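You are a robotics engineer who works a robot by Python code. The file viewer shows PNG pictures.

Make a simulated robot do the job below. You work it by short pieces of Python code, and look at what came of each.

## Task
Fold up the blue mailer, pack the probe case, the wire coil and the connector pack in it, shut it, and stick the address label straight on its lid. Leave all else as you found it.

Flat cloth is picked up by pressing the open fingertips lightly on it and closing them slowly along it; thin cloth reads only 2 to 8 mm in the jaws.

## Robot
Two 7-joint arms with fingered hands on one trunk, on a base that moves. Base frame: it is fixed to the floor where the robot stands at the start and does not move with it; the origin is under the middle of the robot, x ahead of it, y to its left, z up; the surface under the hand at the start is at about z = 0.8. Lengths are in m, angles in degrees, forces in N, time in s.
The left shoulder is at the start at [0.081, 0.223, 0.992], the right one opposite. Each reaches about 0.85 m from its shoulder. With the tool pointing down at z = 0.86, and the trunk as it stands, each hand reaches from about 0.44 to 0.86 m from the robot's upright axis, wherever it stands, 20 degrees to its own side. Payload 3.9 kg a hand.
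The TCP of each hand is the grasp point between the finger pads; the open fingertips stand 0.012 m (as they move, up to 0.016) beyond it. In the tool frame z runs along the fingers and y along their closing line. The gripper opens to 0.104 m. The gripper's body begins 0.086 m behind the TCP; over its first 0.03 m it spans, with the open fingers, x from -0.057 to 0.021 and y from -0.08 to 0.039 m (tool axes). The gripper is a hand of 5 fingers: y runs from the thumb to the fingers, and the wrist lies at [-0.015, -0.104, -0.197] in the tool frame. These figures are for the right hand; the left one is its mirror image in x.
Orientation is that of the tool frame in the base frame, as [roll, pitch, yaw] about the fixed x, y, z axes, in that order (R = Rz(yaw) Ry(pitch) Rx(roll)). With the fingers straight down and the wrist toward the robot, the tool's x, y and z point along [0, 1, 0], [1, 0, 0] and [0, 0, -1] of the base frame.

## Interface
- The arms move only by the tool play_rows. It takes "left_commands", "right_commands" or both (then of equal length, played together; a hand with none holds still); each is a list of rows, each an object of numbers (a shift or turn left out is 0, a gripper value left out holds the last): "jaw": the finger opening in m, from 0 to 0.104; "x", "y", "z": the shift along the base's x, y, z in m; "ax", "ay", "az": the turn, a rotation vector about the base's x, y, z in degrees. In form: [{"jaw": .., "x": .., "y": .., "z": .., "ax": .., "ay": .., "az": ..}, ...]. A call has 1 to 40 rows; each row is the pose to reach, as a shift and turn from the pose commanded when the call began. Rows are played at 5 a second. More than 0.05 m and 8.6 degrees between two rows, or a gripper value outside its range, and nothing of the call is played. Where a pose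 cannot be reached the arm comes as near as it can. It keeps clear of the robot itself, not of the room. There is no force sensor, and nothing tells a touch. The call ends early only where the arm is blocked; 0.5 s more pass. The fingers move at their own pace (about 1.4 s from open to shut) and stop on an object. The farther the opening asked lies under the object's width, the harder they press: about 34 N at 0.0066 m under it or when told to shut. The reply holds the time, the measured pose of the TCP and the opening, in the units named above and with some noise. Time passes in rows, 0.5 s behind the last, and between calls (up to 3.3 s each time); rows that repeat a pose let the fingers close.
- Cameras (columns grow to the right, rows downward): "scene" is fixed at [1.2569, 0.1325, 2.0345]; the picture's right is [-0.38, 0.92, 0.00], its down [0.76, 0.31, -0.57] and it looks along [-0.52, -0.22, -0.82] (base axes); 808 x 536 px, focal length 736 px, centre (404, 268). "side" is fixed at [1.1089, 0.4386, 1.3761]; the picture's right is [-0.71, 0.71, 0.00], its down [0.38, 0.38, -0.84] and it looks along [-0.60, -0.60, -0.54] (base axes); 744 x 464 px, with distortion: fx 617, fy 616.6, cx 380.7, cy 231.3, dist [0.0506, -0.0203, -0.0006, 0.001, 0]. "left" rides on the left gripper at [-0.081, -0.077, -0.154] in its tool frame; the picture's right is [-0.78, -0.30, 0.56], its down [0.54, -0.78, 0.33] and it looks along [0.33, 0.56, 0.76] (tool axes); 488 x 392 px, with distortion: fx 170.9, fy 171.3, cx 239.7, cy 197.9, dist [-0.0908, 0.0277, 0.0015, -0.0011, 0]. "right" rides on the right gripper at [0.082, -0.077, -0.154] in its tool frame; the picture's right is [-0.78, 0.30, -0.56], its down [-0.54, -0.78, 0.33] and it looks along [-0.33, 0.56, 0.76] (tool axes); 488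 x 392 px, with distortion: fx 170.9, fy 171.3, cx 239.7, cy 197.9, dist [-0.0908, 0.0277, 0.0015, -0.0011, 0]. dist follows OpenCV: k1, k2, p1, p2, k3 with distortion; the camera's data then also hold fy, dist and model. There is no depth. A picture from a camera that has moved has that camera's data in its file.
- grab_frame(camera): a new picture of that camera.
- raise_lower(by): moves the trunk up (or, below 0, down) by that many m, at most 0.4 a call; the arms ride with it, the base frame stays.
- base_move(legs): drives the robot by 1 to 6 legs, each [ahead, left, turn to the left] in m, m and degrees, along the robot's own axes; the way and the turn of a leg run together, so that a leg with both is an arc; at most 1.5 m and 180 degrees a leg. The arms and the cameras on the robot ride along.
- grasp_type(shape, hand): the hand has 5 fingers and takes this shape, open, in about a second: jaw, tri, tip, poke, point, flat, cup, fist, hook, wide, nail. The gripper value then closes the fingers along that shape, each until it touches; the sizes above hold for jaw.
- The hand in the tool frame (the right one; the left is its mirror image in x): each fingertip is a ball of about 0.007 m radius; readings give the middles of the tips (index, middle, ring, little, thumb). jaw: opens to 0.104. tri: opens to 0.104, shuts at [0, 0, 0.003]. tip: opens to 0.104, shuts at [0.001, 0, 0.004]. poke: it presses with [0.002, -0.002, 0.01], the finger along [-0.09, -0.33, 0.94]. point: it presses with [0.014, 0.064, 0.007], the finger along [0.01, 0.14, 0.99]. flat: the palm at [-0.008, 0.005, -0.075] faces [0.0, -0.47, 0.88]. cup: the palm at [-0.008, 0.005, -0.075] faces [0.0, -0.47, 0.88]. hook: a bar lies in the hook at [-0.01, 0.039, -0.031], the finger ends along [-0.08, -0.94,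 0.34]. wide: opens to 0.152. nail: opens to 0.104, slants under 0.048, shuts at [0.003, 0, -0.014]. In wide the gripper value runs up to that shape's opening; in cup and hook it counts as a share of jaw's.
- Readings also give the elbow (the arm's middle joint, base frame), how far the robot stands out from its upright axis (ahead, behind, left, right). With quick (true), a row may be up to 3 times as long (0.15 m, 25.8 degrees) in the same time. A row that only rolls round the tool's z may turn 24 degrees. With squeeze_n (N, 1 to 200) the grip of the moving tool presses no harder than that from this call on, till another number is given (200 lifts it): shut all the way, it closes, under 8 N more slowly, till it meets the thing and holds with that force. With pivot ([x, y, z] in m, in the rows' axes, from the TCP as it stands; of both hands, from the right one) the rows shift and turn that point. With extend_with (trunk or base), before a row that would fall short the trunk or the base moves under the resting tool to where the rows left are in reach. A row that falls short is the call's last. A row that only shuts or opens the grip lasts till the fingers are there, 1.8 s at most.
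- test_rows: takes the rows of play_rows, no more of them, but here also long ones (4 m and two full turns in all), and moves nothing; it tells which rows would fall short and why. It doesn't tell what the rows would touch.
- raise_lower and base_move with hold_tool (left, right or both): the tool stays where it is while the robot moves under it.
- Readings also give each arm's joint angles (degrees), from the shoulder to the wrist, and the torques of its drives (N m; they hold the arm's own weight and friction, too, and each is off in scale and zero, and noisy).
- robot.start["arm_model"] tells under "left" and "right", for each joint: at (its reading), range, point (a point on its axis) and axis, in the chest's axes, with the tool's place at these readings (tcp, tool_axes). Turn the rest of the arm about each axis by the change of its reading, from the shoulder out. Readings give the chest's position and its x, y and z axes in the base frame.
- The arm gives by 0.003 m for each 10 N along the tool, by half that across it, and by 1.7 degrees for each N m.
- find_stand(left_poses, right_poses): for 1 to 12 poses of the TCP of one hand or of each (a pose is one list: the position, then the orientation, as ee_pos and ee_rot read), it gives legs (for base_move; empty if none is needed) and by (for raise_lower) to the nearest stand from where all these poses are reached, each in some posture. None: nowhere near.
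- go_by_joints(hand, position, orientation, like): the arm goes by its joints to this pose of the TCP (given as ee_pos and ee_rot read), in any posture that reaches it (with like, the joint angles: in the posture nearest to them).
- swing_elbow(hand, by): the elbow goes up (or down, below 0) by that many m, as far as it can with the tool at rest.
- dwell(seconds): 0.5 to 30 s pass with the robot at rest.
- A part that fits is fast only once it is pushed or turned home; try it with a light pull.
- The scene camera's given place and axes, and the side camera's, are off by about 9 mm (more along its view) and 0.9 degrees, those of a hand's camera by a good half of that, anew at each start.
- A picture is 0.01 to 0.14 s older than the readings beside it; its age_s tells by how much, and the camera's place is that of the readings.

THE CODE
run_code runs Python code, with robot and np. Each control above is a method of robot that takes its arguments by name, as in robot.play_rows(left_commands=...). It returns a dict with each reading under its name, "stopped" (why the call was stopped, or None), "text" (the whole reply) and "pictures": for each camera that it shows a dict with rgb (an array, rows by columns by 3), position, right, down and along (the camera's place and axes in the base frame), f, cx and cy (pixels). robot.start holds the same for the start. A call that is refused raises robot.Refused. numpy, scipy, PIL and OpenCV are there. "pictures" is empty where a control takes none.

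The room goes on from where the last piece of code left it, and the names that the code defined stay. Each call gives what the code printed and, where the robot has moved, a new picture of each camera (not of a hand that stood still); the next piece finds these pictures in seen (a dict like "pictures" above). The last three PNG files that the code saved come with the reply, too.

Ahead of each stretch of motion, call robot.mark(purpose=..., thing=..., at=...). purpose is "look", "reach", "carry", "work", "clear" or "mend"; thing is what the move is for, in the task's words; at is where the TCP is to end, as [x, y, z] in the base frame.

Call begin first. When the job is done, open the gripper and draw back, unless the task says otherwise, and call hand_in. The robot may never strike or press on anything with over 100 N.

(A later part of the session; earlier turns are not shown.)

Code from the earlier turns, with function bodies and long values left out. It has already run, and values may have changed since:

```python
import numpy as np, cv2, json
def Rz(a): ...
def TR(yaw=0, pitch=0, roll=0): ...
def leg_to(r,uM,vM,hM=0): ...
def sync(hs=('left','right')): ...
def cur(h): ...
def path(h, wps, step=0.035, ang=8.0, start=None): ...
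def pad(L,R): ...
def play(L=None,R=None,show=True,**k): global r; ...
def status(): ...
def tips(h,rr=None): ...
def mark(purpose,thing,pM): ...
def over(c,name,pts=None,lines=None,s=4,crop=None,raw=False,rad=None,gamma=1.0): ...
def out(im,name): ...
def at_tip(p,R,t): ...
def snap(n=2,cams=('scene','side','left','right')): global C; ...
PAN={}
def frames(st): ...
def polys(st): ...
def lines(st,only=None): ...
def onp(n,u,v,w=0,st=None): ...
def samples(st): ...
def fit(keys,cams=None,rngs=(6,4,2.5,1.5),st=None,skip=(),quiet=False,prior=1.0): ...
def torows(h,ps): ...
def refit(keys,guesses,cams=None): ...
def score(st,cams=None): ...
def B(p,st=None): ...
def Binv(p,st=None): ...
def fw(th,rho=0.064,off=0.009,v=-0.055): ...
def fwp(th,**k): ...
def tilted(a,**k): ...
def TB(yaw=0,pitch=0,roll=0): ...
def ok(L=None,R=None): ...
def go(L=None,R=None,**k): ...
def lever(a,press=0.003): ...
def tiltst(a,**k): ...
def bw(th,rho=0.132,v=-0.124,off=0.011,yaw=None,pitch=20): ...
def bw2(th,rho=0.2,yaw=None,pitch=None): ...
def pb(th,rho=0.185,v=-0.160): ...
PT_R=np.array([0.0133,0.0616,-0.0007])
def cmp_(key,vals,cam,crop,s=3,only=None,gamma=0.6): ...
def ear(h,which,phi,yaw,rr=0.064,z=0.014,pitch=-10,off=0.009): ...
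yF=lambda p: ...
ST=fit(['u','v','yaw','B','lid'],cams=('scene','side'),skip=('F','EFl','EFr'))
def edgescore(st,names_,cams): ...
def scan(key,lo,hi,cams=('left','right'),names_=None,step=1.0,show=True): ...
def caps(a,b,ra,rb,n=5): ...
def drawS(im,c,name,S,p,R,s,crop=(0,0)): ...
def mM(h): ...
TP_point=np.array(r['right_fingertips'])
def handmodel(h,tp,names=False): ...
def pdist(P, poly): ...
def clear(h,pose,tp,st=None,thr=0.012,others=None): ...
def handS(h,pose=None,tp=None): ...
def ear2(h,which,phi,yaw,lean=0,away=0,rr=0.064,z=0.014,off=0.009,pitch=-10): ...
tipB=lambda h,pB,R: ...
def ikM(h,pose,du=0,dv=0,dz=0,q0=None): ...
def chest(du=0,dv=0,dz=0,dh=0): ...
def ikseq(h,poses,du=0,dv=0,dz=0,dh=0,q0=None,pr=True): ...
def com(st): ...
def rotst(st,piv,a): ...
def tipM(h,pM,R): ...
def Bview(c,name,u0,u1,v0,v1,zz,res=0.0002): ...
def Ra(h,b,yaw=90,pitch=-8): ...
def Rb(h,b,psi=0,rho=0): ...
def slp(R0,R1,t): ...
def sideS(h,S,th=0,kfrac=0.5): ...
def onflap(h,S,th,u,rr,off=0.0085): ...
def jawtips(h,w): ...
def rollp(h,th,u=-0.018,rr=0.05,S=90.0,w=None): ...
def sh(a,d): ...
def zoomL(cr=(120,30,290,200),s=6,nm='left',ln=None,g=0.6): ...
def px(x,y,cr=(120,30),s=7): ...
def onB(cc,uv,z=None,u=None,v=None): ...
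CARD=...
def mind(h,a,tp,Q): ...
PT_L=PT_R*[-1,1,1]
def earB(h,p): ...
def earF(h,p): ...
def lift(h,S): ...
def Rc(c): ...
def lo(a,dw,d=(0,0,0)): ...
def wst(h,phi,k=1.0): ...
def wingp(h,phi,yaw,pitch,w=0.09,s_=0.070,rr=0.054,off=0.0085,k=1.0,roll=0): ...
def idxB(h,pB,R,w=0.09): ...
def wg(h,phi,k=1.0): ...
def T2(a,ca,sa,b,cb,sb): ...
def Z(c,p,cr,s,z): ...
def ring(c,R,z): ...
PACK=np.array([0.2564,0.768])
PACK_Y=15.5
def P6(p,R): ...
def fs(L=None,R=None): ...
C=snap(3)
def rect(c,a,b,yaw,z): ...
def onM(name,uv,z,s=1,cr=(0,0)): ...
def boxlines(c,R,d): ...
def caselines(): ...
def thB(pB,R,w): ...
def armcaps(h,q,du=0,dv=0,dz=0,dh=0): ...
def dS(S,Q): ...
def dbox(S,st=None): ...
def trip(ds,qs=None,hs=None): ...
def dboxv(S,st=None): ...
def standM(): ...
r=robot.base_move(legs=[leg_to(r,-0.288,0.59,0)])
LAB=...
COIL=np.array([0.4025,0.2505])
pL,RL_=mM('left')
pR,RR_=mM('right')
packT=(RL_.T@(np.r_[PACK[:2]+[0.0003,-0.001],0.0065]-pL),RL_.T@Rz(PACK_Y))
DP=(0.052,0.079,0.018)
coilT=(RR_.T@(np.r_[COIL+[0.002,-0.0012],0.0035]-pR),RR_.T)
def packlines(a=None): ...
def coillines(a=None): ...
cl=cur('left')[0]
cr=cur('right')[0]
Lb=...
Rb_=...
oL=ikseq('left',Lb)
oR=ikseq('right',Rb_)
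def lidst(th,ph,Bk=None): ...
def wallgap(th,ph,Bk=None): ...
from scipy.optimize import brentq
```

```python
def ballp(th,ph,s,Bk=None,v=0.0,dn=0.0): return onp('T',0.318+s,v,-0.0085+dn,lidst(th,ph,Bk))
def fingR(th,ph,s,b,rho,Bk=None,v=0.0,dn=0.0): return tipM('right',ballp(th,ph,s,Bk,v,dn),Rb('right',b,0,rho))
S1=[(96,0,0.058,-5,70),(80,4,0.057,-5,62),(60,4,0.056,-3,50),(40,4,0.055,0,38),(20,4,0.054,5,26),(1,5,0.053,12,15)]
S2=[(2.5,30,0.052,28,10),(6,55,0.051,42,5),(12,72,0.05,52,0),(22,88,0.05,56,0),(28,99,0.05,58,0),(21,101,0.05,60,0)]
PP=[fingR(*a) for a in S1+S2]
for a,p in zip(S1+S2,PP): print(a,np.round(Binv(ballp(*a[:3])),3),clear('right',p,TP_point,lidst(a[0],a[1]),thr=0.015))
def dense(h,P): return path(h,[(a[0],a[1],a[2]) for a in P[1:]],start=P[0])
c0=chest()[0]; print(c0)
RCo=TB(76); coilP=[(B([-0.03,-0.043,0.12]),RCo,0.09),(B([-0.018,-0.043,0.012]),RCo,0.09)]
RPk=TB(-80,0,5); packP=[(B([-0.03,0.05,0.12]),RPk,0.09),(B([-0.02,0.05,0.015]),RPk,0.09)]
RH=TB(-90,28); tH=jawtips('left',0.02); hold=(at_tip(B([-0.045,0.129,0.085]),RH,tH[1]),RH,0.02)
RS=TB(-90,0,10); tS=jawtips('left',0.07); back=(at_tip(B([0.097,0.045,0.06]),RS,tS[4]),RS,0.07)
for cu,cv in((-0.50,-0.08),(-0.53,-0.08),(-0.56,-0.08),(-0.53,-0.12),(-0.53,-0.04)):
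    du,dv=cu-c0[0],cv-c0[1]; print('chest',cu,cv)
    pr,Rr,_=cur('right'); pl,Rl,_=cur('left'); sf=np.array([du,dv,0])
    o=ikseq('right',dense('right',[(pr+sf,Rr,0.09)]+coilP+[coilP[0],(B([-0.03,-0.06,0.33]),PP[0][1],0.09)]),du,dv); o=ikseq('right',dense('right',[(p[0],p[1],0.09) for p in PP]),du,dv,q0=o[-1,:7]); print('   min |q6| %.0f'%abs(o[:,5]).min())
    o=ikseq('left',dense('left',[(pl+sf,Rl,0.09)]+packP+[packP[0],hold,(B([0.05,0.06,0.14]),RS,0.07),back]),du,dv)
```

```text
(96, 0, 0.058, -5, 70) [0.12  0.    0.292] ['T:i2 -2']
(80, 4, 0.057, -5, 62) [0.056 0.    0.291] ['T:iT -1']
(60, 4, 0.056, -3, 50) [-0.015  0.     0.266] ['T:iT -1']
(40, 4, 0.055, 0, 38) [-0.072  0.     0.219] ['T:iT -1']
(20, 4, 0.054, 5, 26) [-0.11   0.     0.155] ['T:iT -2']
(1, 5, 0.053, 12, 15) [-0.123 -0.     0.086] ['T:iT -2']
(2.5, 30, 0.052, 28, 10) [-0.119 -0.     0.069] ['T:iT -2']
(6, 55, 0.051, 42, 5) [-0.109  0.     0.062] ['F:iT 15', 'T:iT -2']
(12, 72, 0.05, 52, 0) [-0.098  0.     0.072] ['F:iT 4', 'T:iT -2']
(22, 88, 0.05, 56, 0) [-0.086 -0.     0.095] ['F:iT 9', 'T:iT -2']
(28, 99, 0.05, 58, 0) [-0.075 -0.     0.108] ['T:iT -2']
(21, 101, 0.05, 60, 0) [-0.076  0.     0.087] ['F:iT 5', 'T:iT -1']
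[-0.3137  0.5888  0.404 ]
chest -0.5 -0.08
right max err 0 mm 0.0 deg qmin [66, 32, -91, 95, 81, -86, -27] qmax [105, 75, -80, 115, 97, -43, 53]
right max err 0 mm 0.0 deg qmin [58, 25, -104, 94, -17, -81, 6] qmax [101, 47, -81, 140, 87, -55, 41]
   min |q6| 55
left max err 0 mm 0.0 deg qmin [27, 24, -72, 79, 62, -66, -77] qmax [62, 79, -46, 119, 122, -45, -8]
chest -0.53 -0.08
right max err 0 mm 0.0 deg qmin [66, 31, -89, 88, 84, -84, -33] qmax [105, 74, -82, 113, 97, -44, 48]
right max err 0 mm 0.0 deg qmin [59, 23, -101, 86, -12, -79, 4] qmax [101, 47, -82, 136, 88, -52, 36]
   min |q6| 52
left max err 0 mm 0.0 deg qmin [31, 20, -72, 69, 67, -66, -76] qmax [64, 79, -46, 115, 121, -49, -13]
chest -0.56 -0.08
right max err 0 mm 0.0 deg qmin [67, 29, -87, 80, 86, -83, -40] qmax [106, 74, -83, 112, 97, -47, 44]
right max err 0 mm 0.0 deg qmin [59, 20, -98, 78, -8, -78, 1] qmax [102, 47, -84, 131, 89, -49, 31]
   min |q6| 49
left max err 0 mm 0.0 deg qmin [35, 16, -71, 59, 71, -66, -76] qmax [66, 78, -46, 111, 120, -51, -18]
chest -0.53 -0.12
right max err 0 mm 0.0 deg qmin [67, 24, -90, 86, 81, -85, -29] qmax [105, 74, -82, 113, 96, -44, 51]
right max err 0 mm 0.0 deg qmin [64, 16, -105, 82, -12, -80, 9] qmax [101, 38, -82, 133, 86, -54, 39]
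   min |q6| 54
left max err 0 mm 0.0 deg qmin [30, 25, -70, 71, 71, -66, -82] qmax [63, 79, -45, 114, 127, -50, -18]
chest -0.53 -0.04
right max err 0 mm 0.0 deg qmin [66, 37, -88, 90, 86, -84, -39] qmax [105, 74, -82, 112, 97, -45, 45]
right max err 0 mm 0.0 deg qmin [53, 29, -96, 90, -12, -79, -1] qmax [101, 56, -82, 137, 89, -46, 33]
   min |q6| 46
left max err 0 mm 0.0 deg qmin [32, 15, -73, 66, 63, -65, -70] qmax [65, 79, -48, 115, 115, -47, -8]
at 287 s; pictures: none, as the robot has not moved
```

```python
s0,h0=standM()
l1=leg_to(r,-0.55,s0[1]-0.03,0)
r=robot.base_move(legs=[l1,[0.0,-0.07-(s0[1]-0.03),0.0]]); sync(); status(); print(standM(),chest()[0])
snap(2)
ST.update(fit(['u','v','yaw','B','lid'],cams=('scene','side')))
out(over(C['right'],'right',s=3,gamma=0.7,lines=coillines()+lines(ST)),'b.png')
out(over(C['left'],'left',s=3,gamma=0.7,lines=packlines()+lines(ST)),'c.png')
```

```text
t 292.5 stopped: None
left M [-0.1519, 0.2753, 0.125] err mm [0.0, 0.0, 0.0] deg [0.0, 0.0, 0.0] w 0.0768 jaw q [46, 89, -58, 114, 108, -47, -50] tau [6.09, 6.84, 6.51, 0.66, 0.55, 0.52, -0.04] elb [-0.51, 0.47, 0.39]
right M [-0.1387, -0.3713, 0.1361] err mm [0.0, 0.0, 0.0] deg [0.0, 0.0, 0.0] w 0.0891 jaw q [72, 85, -82, 119, 98, -45, -27] tau [9.06, 2.42, 7.4, 1.75, 0.6, 0.7, -0.14] elb [-0.48, -0.62, 0.39]
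(array([-0.5485, -0.0775]), np.float64(0.8757698455739984)) [-0.5318 -0.0765  0.4095]
{'u': -0.0467, 'v': -0.067, 'yaw': 5.96, 'B': (85.2, 55), 'lid': (-1.1, 39)} [('scene', 176, 0.28), ('side', 211, 0.18)]
at 293 s; pictures: scene, right, left, side, b.png, c.png
```

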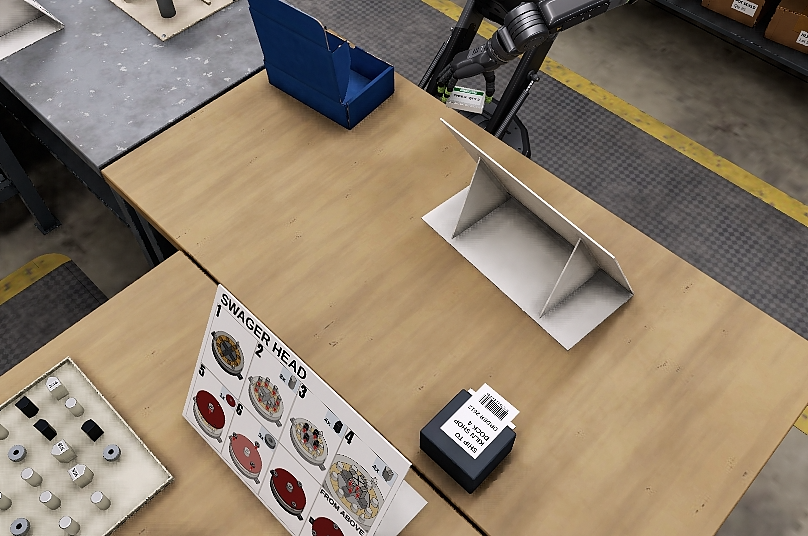

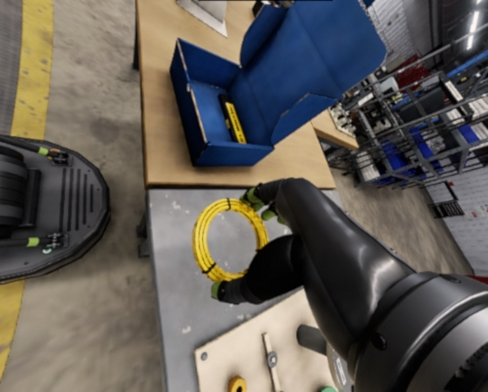

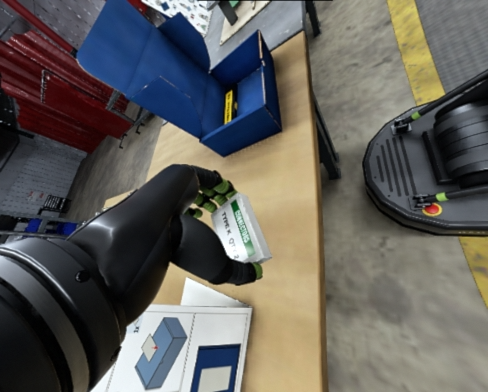

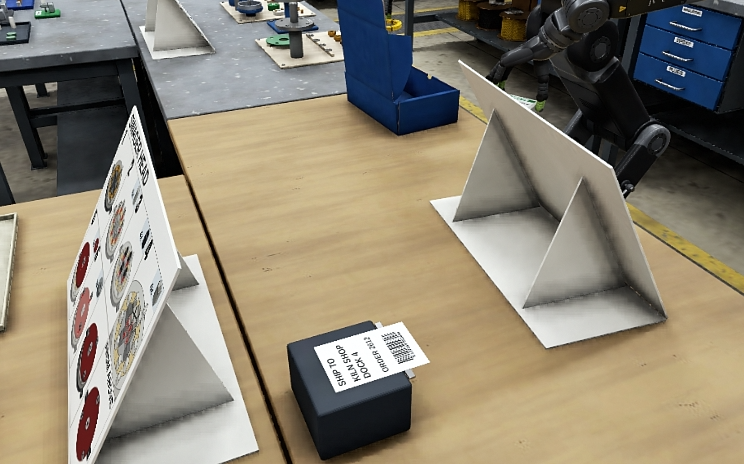

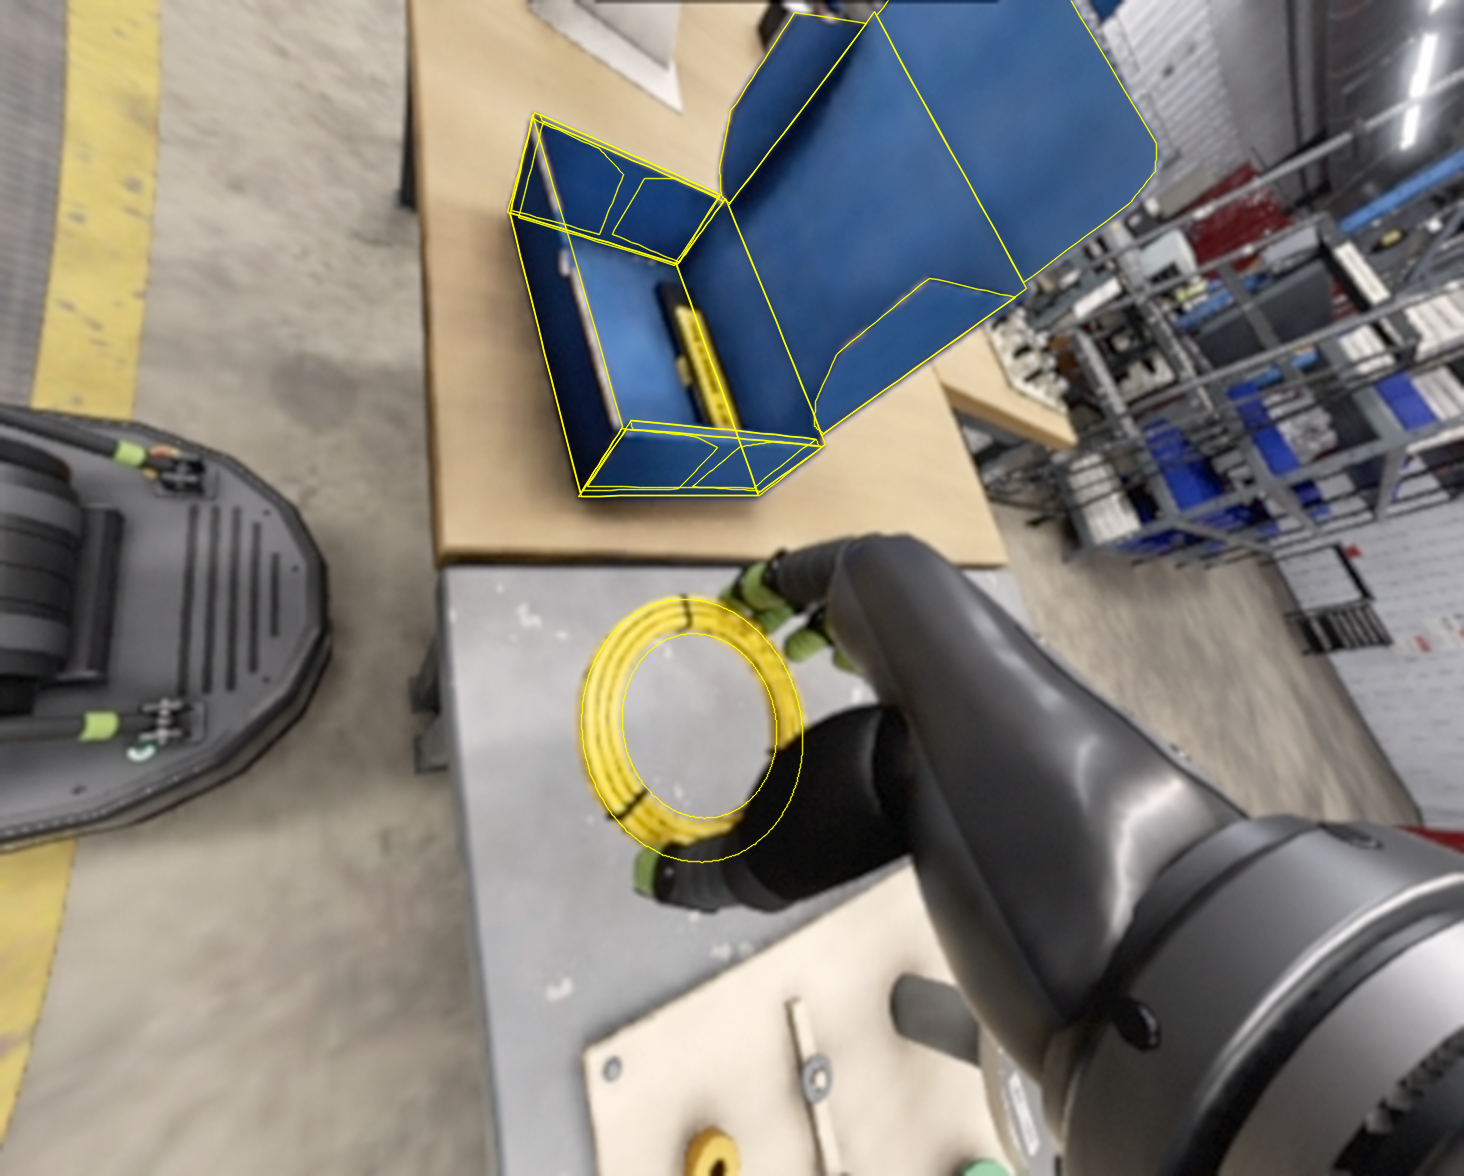

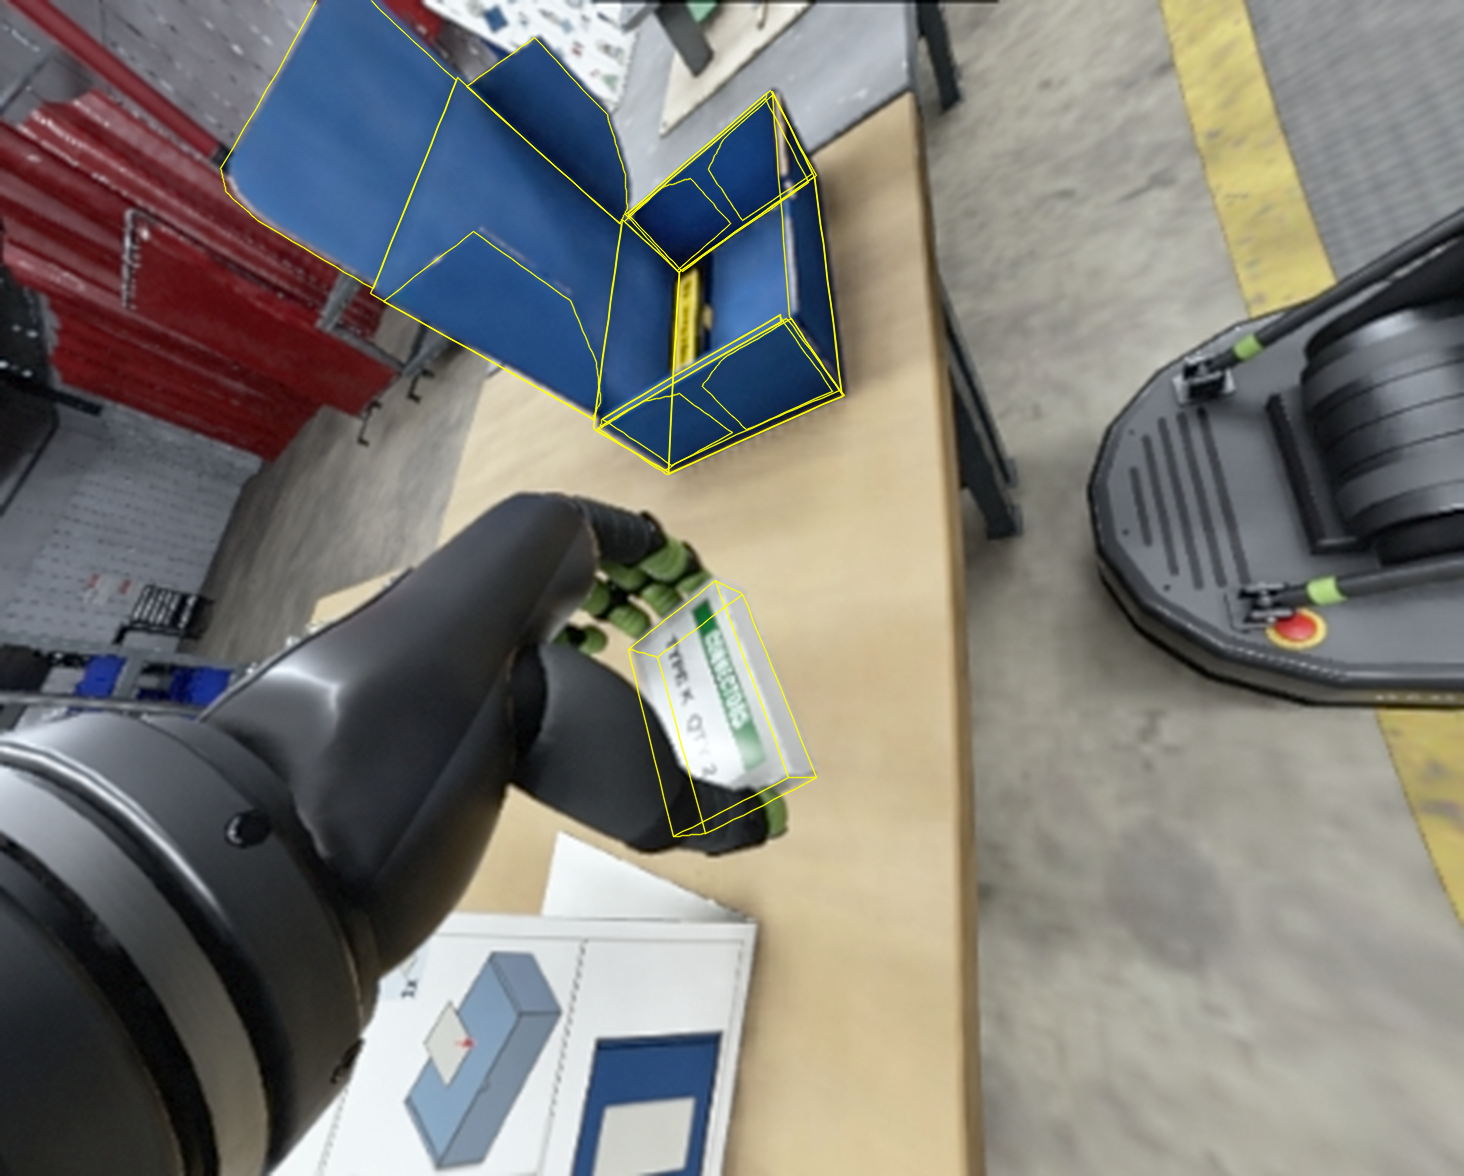

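```python
CS=np.array([np.r_[B([u,v,z]),0.002] for u in(0.041,0.057,0.073) for v in np.linspace(-0.113,0.081,40) for z in(0.004,0.01,0.016)])
RCo=TB(75); cB=B([-0.0165,-0.045,0.0]); pC=cB-RCo@coilT[0]; pC[2]=0.0122; print(Binv(pC))
def up(p,dB): return p+Rz(ST['yaw'])@np.array(dB)
Rp=path('right',[([-0.115,-0.25,0.135],TB(62),None,0.048),(up(pC,[-0.018,-0.03,0.118]),TB(72),None,0.048),(up(pC,[-0.01,0.002,0.095]),RCo,None,-1),(up(pC,[-0.005,0.002,0.06]),RCo,None,-1),(up(pC,[-0.001,0,0.028]),RCo,None,-1),(up(pC,[0,0,0.009]),RCo,None,-1),(pC,RCo,None,-1)])
o=ikseq('right',Rp)
for a,q in zip(Rp,o):
    cl=np.c_[coillines(a)[0],np.full(40,0.002)]; print(np.round(Binv(a[0]),3),np.round(q[:7]).astype(int),clear('right',a,jawtips('right',0.092),thr=0.022,others={'case':CS}),'coil',dbox(cl),'arm',dbox(armcaps('right',q[:7])))
print(clear('right',Rp[-1],jawtips('right',0.104),thr=0.022,others={'case':CS}))
CO=np.c_[ring(cB,0.041,0.0065),np.full(40,0.0065)]
for yw,u,v in((-80,-0.015,0.05),(-76,-0.018,0.052),(-72,-0.018,0.052),(-65,-0.018,0.055)):
    RPk=TB(yw,0,5); pP=B([u,v,0])-RPk@packT[0]; pP[2]=0.0155
    print(yw,np.round(Binv(pP),3),np.round([Binv(x) for x in packlines((pP,RPk))[1][:4]],3).tolist())
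    for dz,du in((0.1,-0.012),(0.06,-0.008),(0.03,-0.003),(0,0)): print('   ',dz,clear('left',(up(pP,[du,0,dz]),RPk),jawtips('left',0.088 if dz==0 else 0.078),thr=0.02,others={'case':CS,'coil':CO}))
```

```text
[-0.0188 -0.0468  0.0117]
right max err 0 mm 0.0 deg qmin [67, 33, -88, 88, 88, -53, -33] qmax [77, 78, -83, 119, 94, -44, -19]
[-0.111 -0.254  0.135] [ 73  78 -83 119  94 -47 -23] [] coil Sr 0.089 arm Wr 0.236
[-0.099 -0.214  0.135] [ 74  71 -83 119  92 -48 -20] [] coil Sr 0.059 arm Wr 0.199
[-0.087 -0.175  0.134] [ 75  64 -83 117  90 -50 -19] [] coil Kr 0.046 arm Wr 0.162
[-0.07  -0.142  0.133] [ 76  57 -84 113  90 -51 -19] [] coil Kr 0.045 arm Wr 0.128
[-0.054 -0.109  0.131] [ 77  50 -84 109  90 -52 -19] [] coil Wr 0.036 arm Wr 0.096
[-0.037 -0.077  0.13 ] [ 77  43 -84 104  91 -53 -21] [] coil Wr 0.032 arm Wr 0.068
[-0.029 -0.045  0.107] [ 76  37 -85  99  90 -52 -24] [] coil F 0.024 arm Wr 0.039
[-0.024 -0.045  0.072] [ 72  36 -87  95  89 -49 -27] ['Kr:t2 18', 'Ir:t2 17'] coil F 0.013 arm Wr 0.020
[-0.02  -0.047  0.04 ] [ 70  34 -87  92  88 -46 -30] ['EFr:t2 20', 'Sr:t1 21', 'Kr:t1 14', 'Ir:t1 12', 'Wr:wrist 20', 'case:rT 23'] coil F 0.016 arm Wr 0.013
[-0.019 -0.047  0.021] [ 68  33 -88  89  88 -45 -32] ['base:iT 10', 'EFr:t1 19', 'Sr:t1 21', 'Kr:t1 18', 'Ir:t1 12', 'Wr:wrist 17', 'case:lT 9'] coil base 0.014 arm Wr 0.010
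[-0.019 -0.047  0.012] [ 67  33 -88  88  88 -44 -33] ['base:iT 1', 'EFr:t1 19', 'Sr:t1 21', 'Kr:t1 21', 'Ir:t1 12', 'Wr:wrist 16', 'case:lT 1'] coil base 0.005 arm Wr 0.009
['base:iT 1', 'EFr:t1 16', 'Sr:t1 18', 'Kr:t1 19', 'Ir:t1 9', 'Wr:wrist 16', 'case:lT 0']
-80 [-0.024  0.048  0.015] [[0.004, 0.094, -0.001], [0.018, 0.016, -0.001], [-0.034, 0.007, -0.001], [-0.048, 0.084, -0.001]]
    0.1 []
    0.06 ['Kl:t2 20', 'Il:t2 19']
    0.03 ['Kl:t1 16', 'Il:t2 15', 'coil:iT 22']
    0 ['base:iT 3', 'EFl:t1 18', 'Sl:t1 20', 'Kl:t1 19', 'Il:t1 11', 'case:lT 13', 'coil:iT -9']
-76 [-0.027  0.05   0.015] [[-0.003, 0.097, -0.001], [0.017, 0.02, -0.001], [-0.033, 0.007, -0.001], [-0.053, 0.084, -0.001]]
    0.1 []
    0.06 ['Kl:t2 19', 'Il:t2 18']
    0.03 ['Kl:t1 16', 'Il:t2 14', 'coil:iT 22']
    0 ['base:iT 3', 'EFl:t1 18', 'Sl:t1 20', 'Kl:t1 19', 'Il:t1 11', 'case:lT 13', 'coil:iT -8']
-72 [-0.027  0.049  0.015] [[-0.006, 0.098, -0.001], [0.019, 0.023, -0.001], [-0.03, 0.006, -0.001], [-0.055, 0.081, -0.001]]
    0.1 []
    0.06 ['Il:t2 20']
    0.03 ['Kl:t2 18', 'Il:t2 16', 'coil:iT 22']
    0 ['base:iT 3', 'EFl:t1 20', 'Il:t1 13', 'case:lT 11', 'coil:iT -7']
-65 [-0.027  0.051  0.015] [[-0.011, 0.102, -0.001], [0.022, 0.03, -0.001], [-0.025, 0.008, -0.001], [-0.058, 0.08, -0.001]]
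    0.1 []
    0.06 ['Il:t2 20']
    0.03 ['F:t1 18', 'Kl:t2 18', 'Il:t2 17', 'coil:iT 23']
    0 ['base:iT 3', 'F:t1 18', 'Il:t1 14', 'case:lT 9', 'coil:iT -5']
at 293 s; pictures: none, as the robot has not moved
```

```python
def mins(h,a,tp,names,others):
    S=handS(h,a,tp); Fr=frames(ST); d={}
    for n in names: d[n]=(pdist((S[:,:3]-Fr[n][1])@Fr[n][0],PAN[n][3])-S[:,3]).min()
    for n,Q in others.items(): d[n]=dS(S,Q)
    return d
for yw,rl,u,v in((75,-5,-0.017,-0.049),(78,-5,-0.017,-0.049),(72,-5,-0.018,-0.051),(70,-6,-0.018,-0.052)):
    RCo=TB(yw,0,rl); cB=B([u,v,0.0]); pC=cB-RCo@coilT[0]; pC[2]=0.0135
    o=ikseq('right',[(pC,RCo)],pr=False)
    print(yw,rl,u,v,{k:round(x*1000) for k,x in mins('right',(pC,RCo),jawtips('right',0.102),['F','Ir','Wr'],{'case':CS}).items()},dbox(armcaps('right',o[0,:7])))
CO=np.c_[ring(B([-0.018,-0.051,0]),0.041,0.0065),np.full(40,0.0065)]
best=[]
for yw in(-80,-72,-64,-56):
  for u in(-0.024,-0.02,-0.016,-0.012):
    for v in(0.05,0.054,0.058,0.062):
      RPk=TB(yw,0,5); pP=B([u,v,0])-RPk@packT[0]; pP[2]=0.016
      d=mins('left',(pP,RPk),jawtips('left',0.085),['F','Il'],{'case':CS,'coil':CO}); cn=np.array([Binv(x) for x in packlines((pP,RPk))[1][:4]])
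      best.append((min(d['F']-0.004,d['Il']-0.004,d['case'],d['coil']+0.001,0.106-cn[:,1].max(),cn[:,0].min()+0.066),yw,u,v,{k:round(x*1000) for k,x in d.items()},np.round([cn[:,0].min(),cn[:,1].max()],3)))
for b in sorted(best,key=lambda b:-b[0])[:6]: print(b)
```

```text
75 -5 -0.017 -0.049 {'F': 30, 'Ir': 7, 'Wr': 29, 'case': 6} Wr 0.023
78 -5 -0.017 -0.049 {'F': 32, 'Ir': 6, 'Wr': 26, 'case': 7} Wr 0.019
72 -5 -0.018 -0.051 {'F': 27, 'Ir': 6, 'Wr': 32, 'case': 5} Wr 0.028
70 -6 -0.018 -0.052 {'F': 25, 'Ir': 6, 'Wr': 35, 'case': 6} Wr 0.033
(np.float64(0.0047036361406151556), -56, -0.016, 0.054, {'F': 14, 'Il': 21, 'case': 6, 'coil': 4}, array([-0.06 ,  0.101]))
(np.float64(0.002629184709882845), -64, -0.012, 0.054, {'F': 23, 'Il': 16, 'case': 7, 'coil': 2}, array([-0.053,  0.101]))
(np.float64(0.002333470305089222), -72, -0.02, 0.058, {'F': 20, 'Il': 7, 'case': 13, 'coil': 4}, array([-0.057,  0.104]))
(np.float64(0.002333470305089208), -72, -0.024, 0.058, {'F': 16, 'Il': 7, 'case': 16, 'coil': 3}, array([-0.061,  0.104]))
(np.float64(0.002333470305089208), -72, -0.016, 0.058, {'F': 24, 'Il': 7, 'case': 11, 'coil': 3}, array([-0.053,  0.104]))
(np.float64(0.002333470305089194), -72, -0.012, 0.058, {'F': 28, 'Il': 7, 'case': 9, 'coil': 4}, array([-0.049,  0.104]))
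at 293 s; pictures: none, as the robot has not moved
```

```python
RCo=TB(74,0,-5); cB=B([-0.0175,-0.05,0.0]); pC=cB-RCo@coilT[0]; pC[2]=0.0145; pC[:2]-=[0.001,0.0]
Rp=path('right',[([-0.115,-0.25,0.135],TB(62,0,-2),None,0.048),(up(pC,[-0.016,-0.028,0.114]),TB(72,0,-5),None,0.048),(up(pC,[-0.008,0.006,0.092]),RCo,None,-1),(up(pC,[-0.004,0.006,0.058]),RCo,None,-1),(up(pC,[-0.001,0.002,0.028]),RCo,None,-1),(up(pC,[0,0,0.009]),RCo,None,-1),(pC,RCo,None,-1)])
Lw=path('left',[(B([-0.05,0.205,0.128]),TB(-70,0,5),None,-len(Rp))])
print(min(dS(handS('left',a,jawtips('left',0.078)),handS('right',b,jawtips('right',0.09))) for a,b in zip(Lw,Rp)))
go(Lw,Rp)
snap(2)
out(over(C['right'],'right',s=3,gamma=0.65,lines=coillines()+lines(ST)),'b.png')
out(over(C['left'],'left',s=3,gamma=0.65,lines=coillines()),'c.png')
print(np.round([Binv(t) for t in tips('right')],4))
```

```text
0.1620673402178559
t 296.0 stopped: None
left M [-0.118, 0.1285, 0.1277] err mm [-0.3, -3.2, -0.8] deg [-0.4, 0.0, -0.3] w 0.079 jaw q [53, 66, -59, 121, 80, -55, -18] tau [7.96, 3.64, 6.16, 1.36, 0.18, 0.7, 0.0] elb [-0.41, 0.44, 0.32]
right M [-0.0644, -0.1205, 0.0138] err mm [-2.0, -0.0, -0.7] deg [0.4, -0.1, 0.1] w 0.0905 jaw q [66, 36, -88, 95, 78, -41, -26] tau [16.17, -0.57, 7.57, 3.23, 0.67, 0.77, -0.21] elb [-0.28, -0.47, 0.29]
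[[-0.0139 -0.0001  0.0099]
 [ 0.0024 -0.0018  0.0109]
 [ 0.0161 -0.0123  0.0165]
 [ 0.0297 -0.0164  0.0319]
 [-0.0367 -0.0988  0.01  ]]
at 296 s; pictures: scene, right, left, side, b.png, c.png
```

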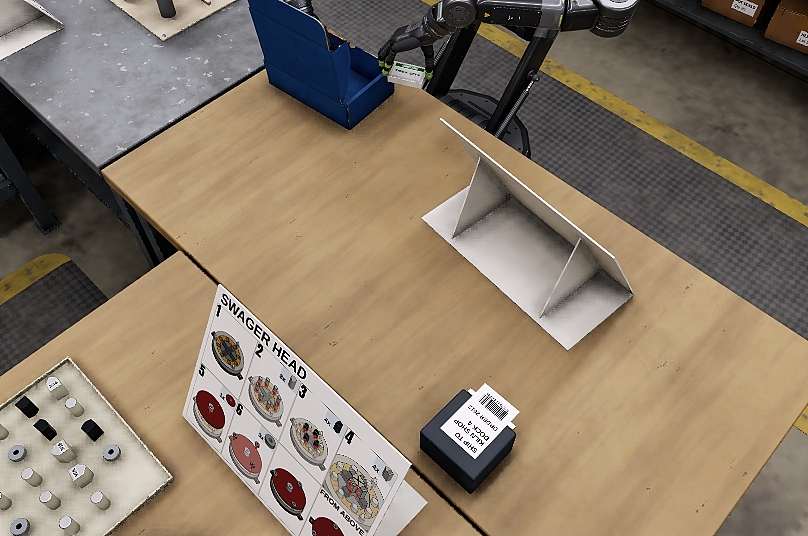

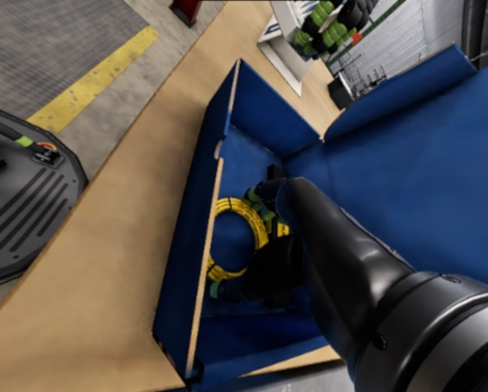

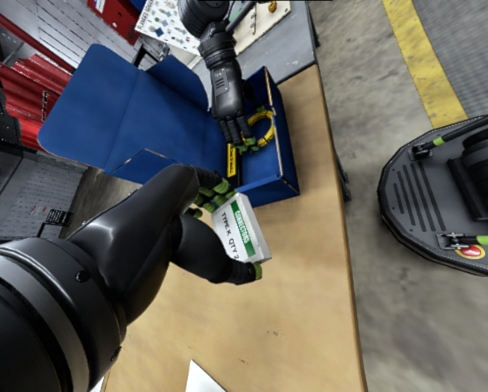

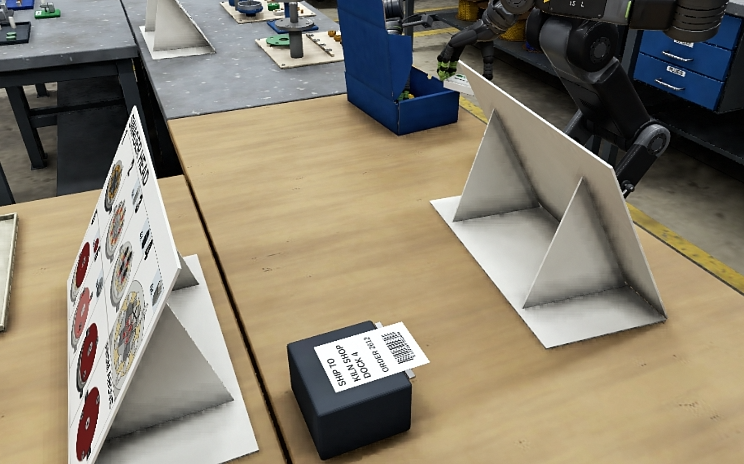

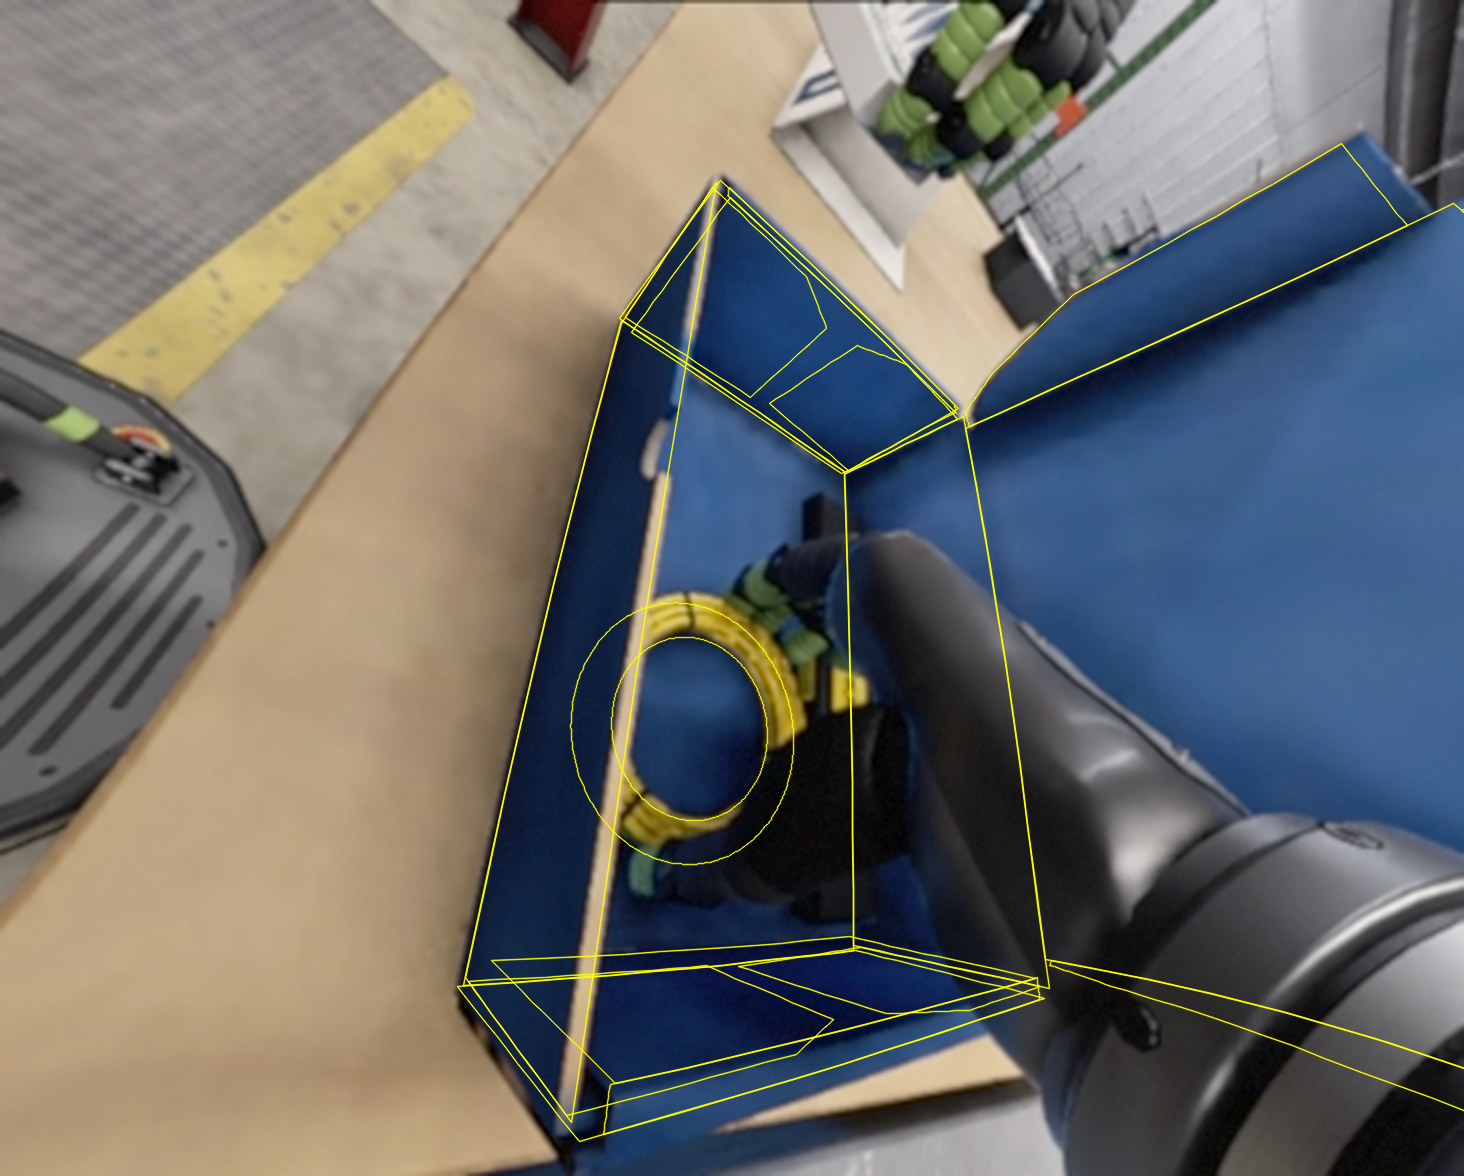

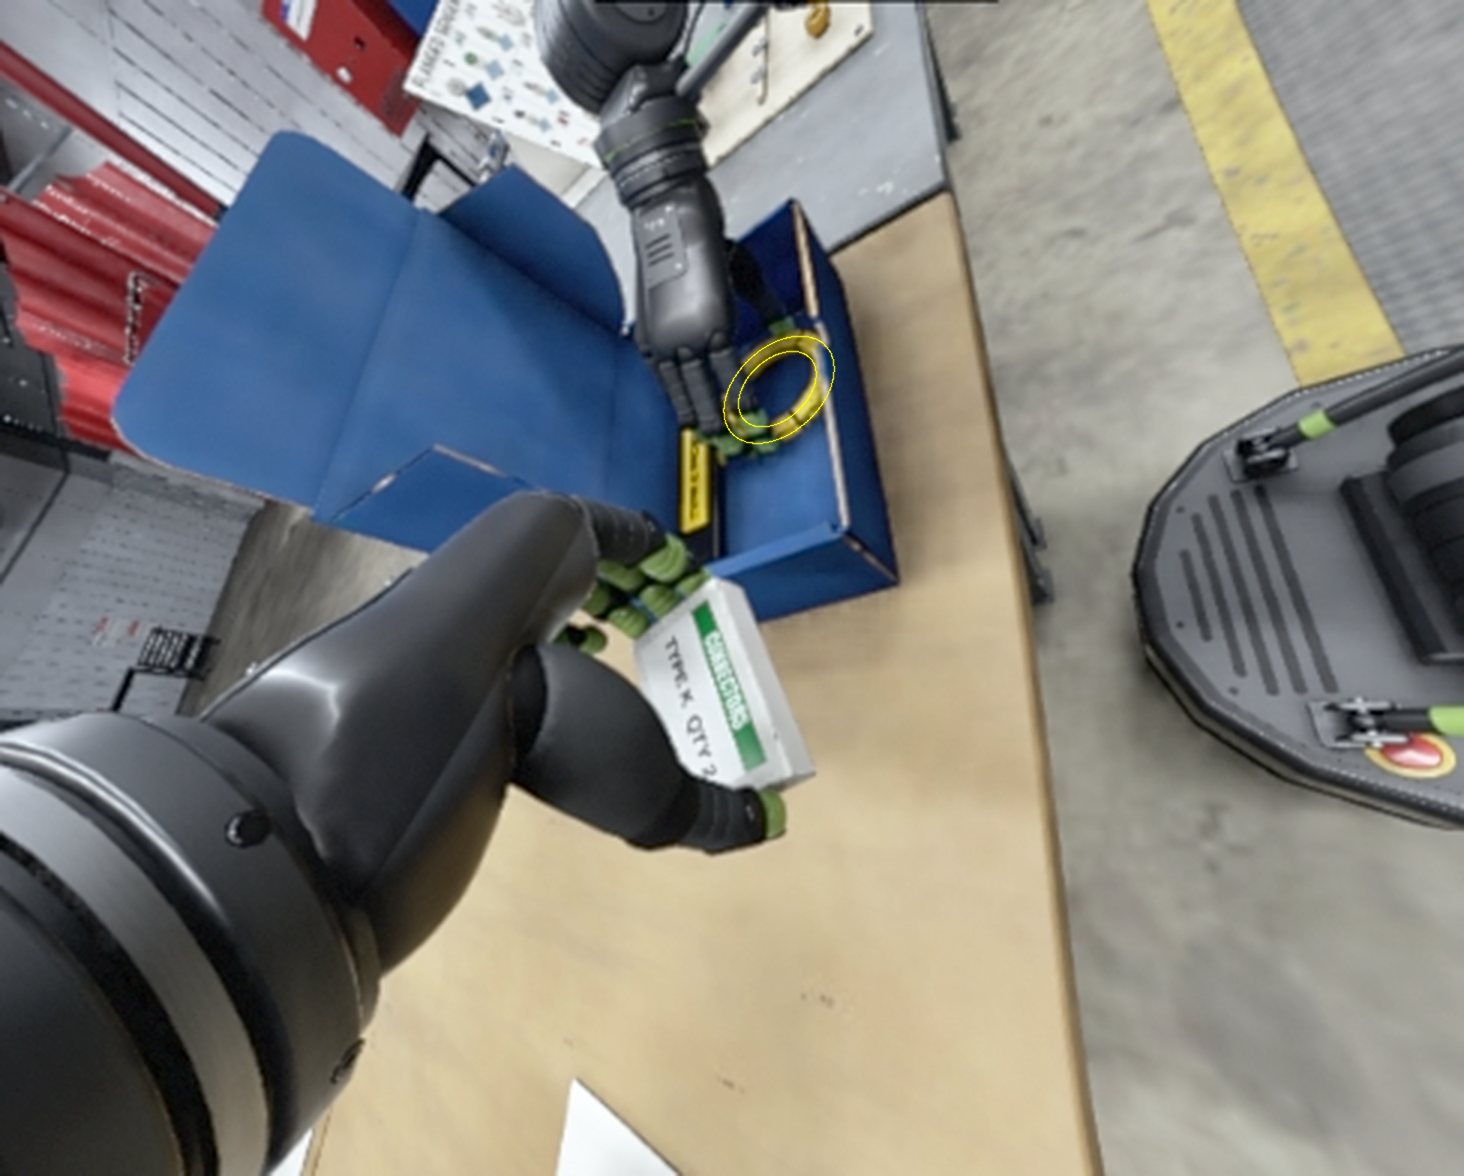

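```python
pR0=cur('right')[0]
pre=tipM('right',B([0.085,0.0,0.338]),Rb('right',-3,0,68))
Ro=path('right',[(None,None,0.104,-1),(pR0,None,0.104,-1),(up(pR0,[0,0.003,0.02]),None,None,-1),(up(pR0,[-0.004,0.007,0.06]),None,None,-1),(up(pR0,[-0.01,0.005,0.105]),None,None,-1),(B([-0.035,-0.065,0.21]),TB(55,0,-3),None,0.048),(B([-0.02,-0.06,0.30]),TB(32,3,0),None,0.048),(pre[0],pre[1],0.104,0.048)])
RPk=TB(-73,0,5); pP=B([-0.018,0.057,0])-RPk@packT[0]; pP[2]=0.0175
hold0=cur('left')
Lp=[hold0]*6+path('left',[(up(pP,[-0.02,0.07,0.112]),TB(-72,0,5),None,0.045),(up(pP,[-0.01,0.004,0.098]),RPk,None,0.04),(up(pP,[-0.006,-0.003,0.065]),RPk,None,-1),(up(pP,[-0.002,-0.001,0.032]),RPk,None,-1),(up(pP,[0,0,0.012]),RPk,None,-1)])
L_,R_=pad(Lp,Ro); print(len(Lp),len(Ro))
oR=ikseq('right',R_); oL=ikseq('left',L_)
for a,b,qa,qb in zip(L_,R_,oL,oR):
    HL=handS('left',a,jawtips('left',0.078)); HR=handS('right',b,jawtips('right',0.104)); pk=np.c_[np.vstack(packlines(a)[:2]),np.zeros(10)]
    print(np.round(Binv(a[0]),3),np.round(Binv(b[0]),3),'hh %.3f'%dS(HL,HR),'L',dbox(HL),dbox(pk),dbox(armcaps('left',qa[:7])),'| R',dbox(HR),dbox(armcaps('right',qb[:7])))
```

```text
13 14
right max err 0 mm 0.0 deg qmin [67, 22, -88, 87, 73, -87, -26] qmax [103, 43, -75, 116, 83, -42, 40]
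left max err 0 mm 0.0 deg qmin [52, 38, -70, 104, 58, -63, -18] qmax [59, 67, -59, 121, 80, -54, -3]
[-0.05   0.205  0.128] [-0.021 -0.052  0.014] hh 0.162 L Kl 0.044 Kl 0.043 Wl 0.171 | R base 0.002 Wr 0.026
[-0.05   0.205  0.128] [-0.021 -0.052  0.014] hh 0.162 L Kl 0.044 Kl 0.043 Wl 0.171 | R base 0.002 Wr 0.026
[-0.05   0.205  0.128] [-0.021 -0.049  0.034] hh 0.152 L Kl 0.044 Kl 0.043 Wl 0.171 | R Ir 0.008 Wr 0.028
[-0.05   0.205  0.128] [-0.025 -0.045  0.074] hh 0.139 L Kl 0.044 Kl 0.043 Wl 0.171 | R Ir 0.012 Wr 0.036
[-0.05   0.205  0.128] [-0.031 -0.047  0.119] hh 0.132 L Kl 0.044 Kl 0.043 Wl 0.171 | R Kr 0.033 Wr 0.060
[-0.05   0.205  0.128] [-0.032 -0.053  0.149] hh 0.137 L Kl 0.044 Kl 0.043 Wl 0.171 | R Wr 0.053 Wr 0.085
[-0.049  0.165  0.128] [-0.034 -0.059  0.18 ] hh 0.104 L Wl 0.032 Kl 0.031 Wl 0.140 | R lid 0.062 Wr 0.113
[-0.047  0.124  0.129] [-0.035 -0.065  0.21 ] hh 0.082 L Wl 0.017 Wl 0.036 Wl 0.112 | R lid 0.063 Wr 0.141
[-0.042  0.091  0.122] [-0.03  -0.063  0.24 ] hh 0.078 L Wl 0.028 Kl 0.024 Wl 0.088 | R T 0.058 T 0.164
[-0.037  0.058  0.115] [-0.025 -0.062  0.27 ] hh 0.079 L Kl 0.030 Kl 0.025 Wl 0.069 | R T 0.055 T 0.180
[-0.033  0.051  0.082] [-0.02 -0.06  0.3 ] hh 0.127 L Il 0.018 Il 0.022 Wl 0.051 | R T 0.053 T 0.197
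[-0.029  0.053  0.049] [-0.002 -0.052  0.316] hh 0.156 L Il 0.012 Il 0.020 Wl 0.043 | R T 0.038 T 0.191
[-0.027  0.054  0.029] [ 0.016 -0.043  0.332] hh 0.178 L Il 0.010 base 0.013 Wl 0.040 | R T 0.029 T 0.188
[-0.027  0.054  0.029] [ 0.034 -0.035  0.349] hh 0.191 L Il 0.010 base 0.013 Wl 0.040 | R T 0.025 T 0.190
at 296 s; pictures: none, as the robot has not moved
```

```python
mark('carry','connector pack',pP)
go(Lp,Ro)
snap(2)
out(over(C['right'],'right',s=3,gamma=0.65,lines=[ring(B([-0.0185,-0.05,0]),0.0475,0.0065)]),'b.png')
out(over(C['left'],'left',s=3,gamma=0.65,lines=[ring(B([-0.0185,-0.05,0]),0.0475,0.0065)]+packlines()),'c.png')
print(np.round([Binv(t) for t in tips('left')],4)); print(np.round([Binv(t) for t in packlines()[1][:4]],4))
```

```text
t 301.1 stopped: None
left M [-0.081, -0.0181, 0.0295] err mm [-1.7, -2.3, 0.0] deg [-0.3, 0.3, -0.2] w 0.0766 jaw q [52, 38, -70, 104, 58, -53, -8] tau [11.0, 0.75, 6.16, 3.75, -0.03, 0.75, -0.01] elb [-0.32, 0.34, 0.24]
right M [-0.0087, -0.0944, 0.3493] err mm [0.7, 4.1, 0.2] deg [-0.3, -0.1, -0.1] w 0.1002 jaw q [105, 23, -79, 88, 85, -85, 39] tau [18.27, -1.28, 7.37, 0.14, -0.02, 0.5, -0.11] elb [-0.23, -0.41, 0.49]
[[-0.0219  0.0081  0.0241]
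 [-0.0054  0.0128  0.0254]
 [ 0.0112  0.0173  0.0318]
 [ 0.0218  0.0238  0.0439]
 [-0.0421  0.096   0.026 ]]
[[-0.0068  0.1002  0.0125]
 [ 0.0164  0.0246  0.0126]
 [-0.0333  0.0094  0.013 ]
 [-0.0565  0.0849  0.0128]]
at 301 s; pictures: scene, right, left, side, b.png, c.png
```

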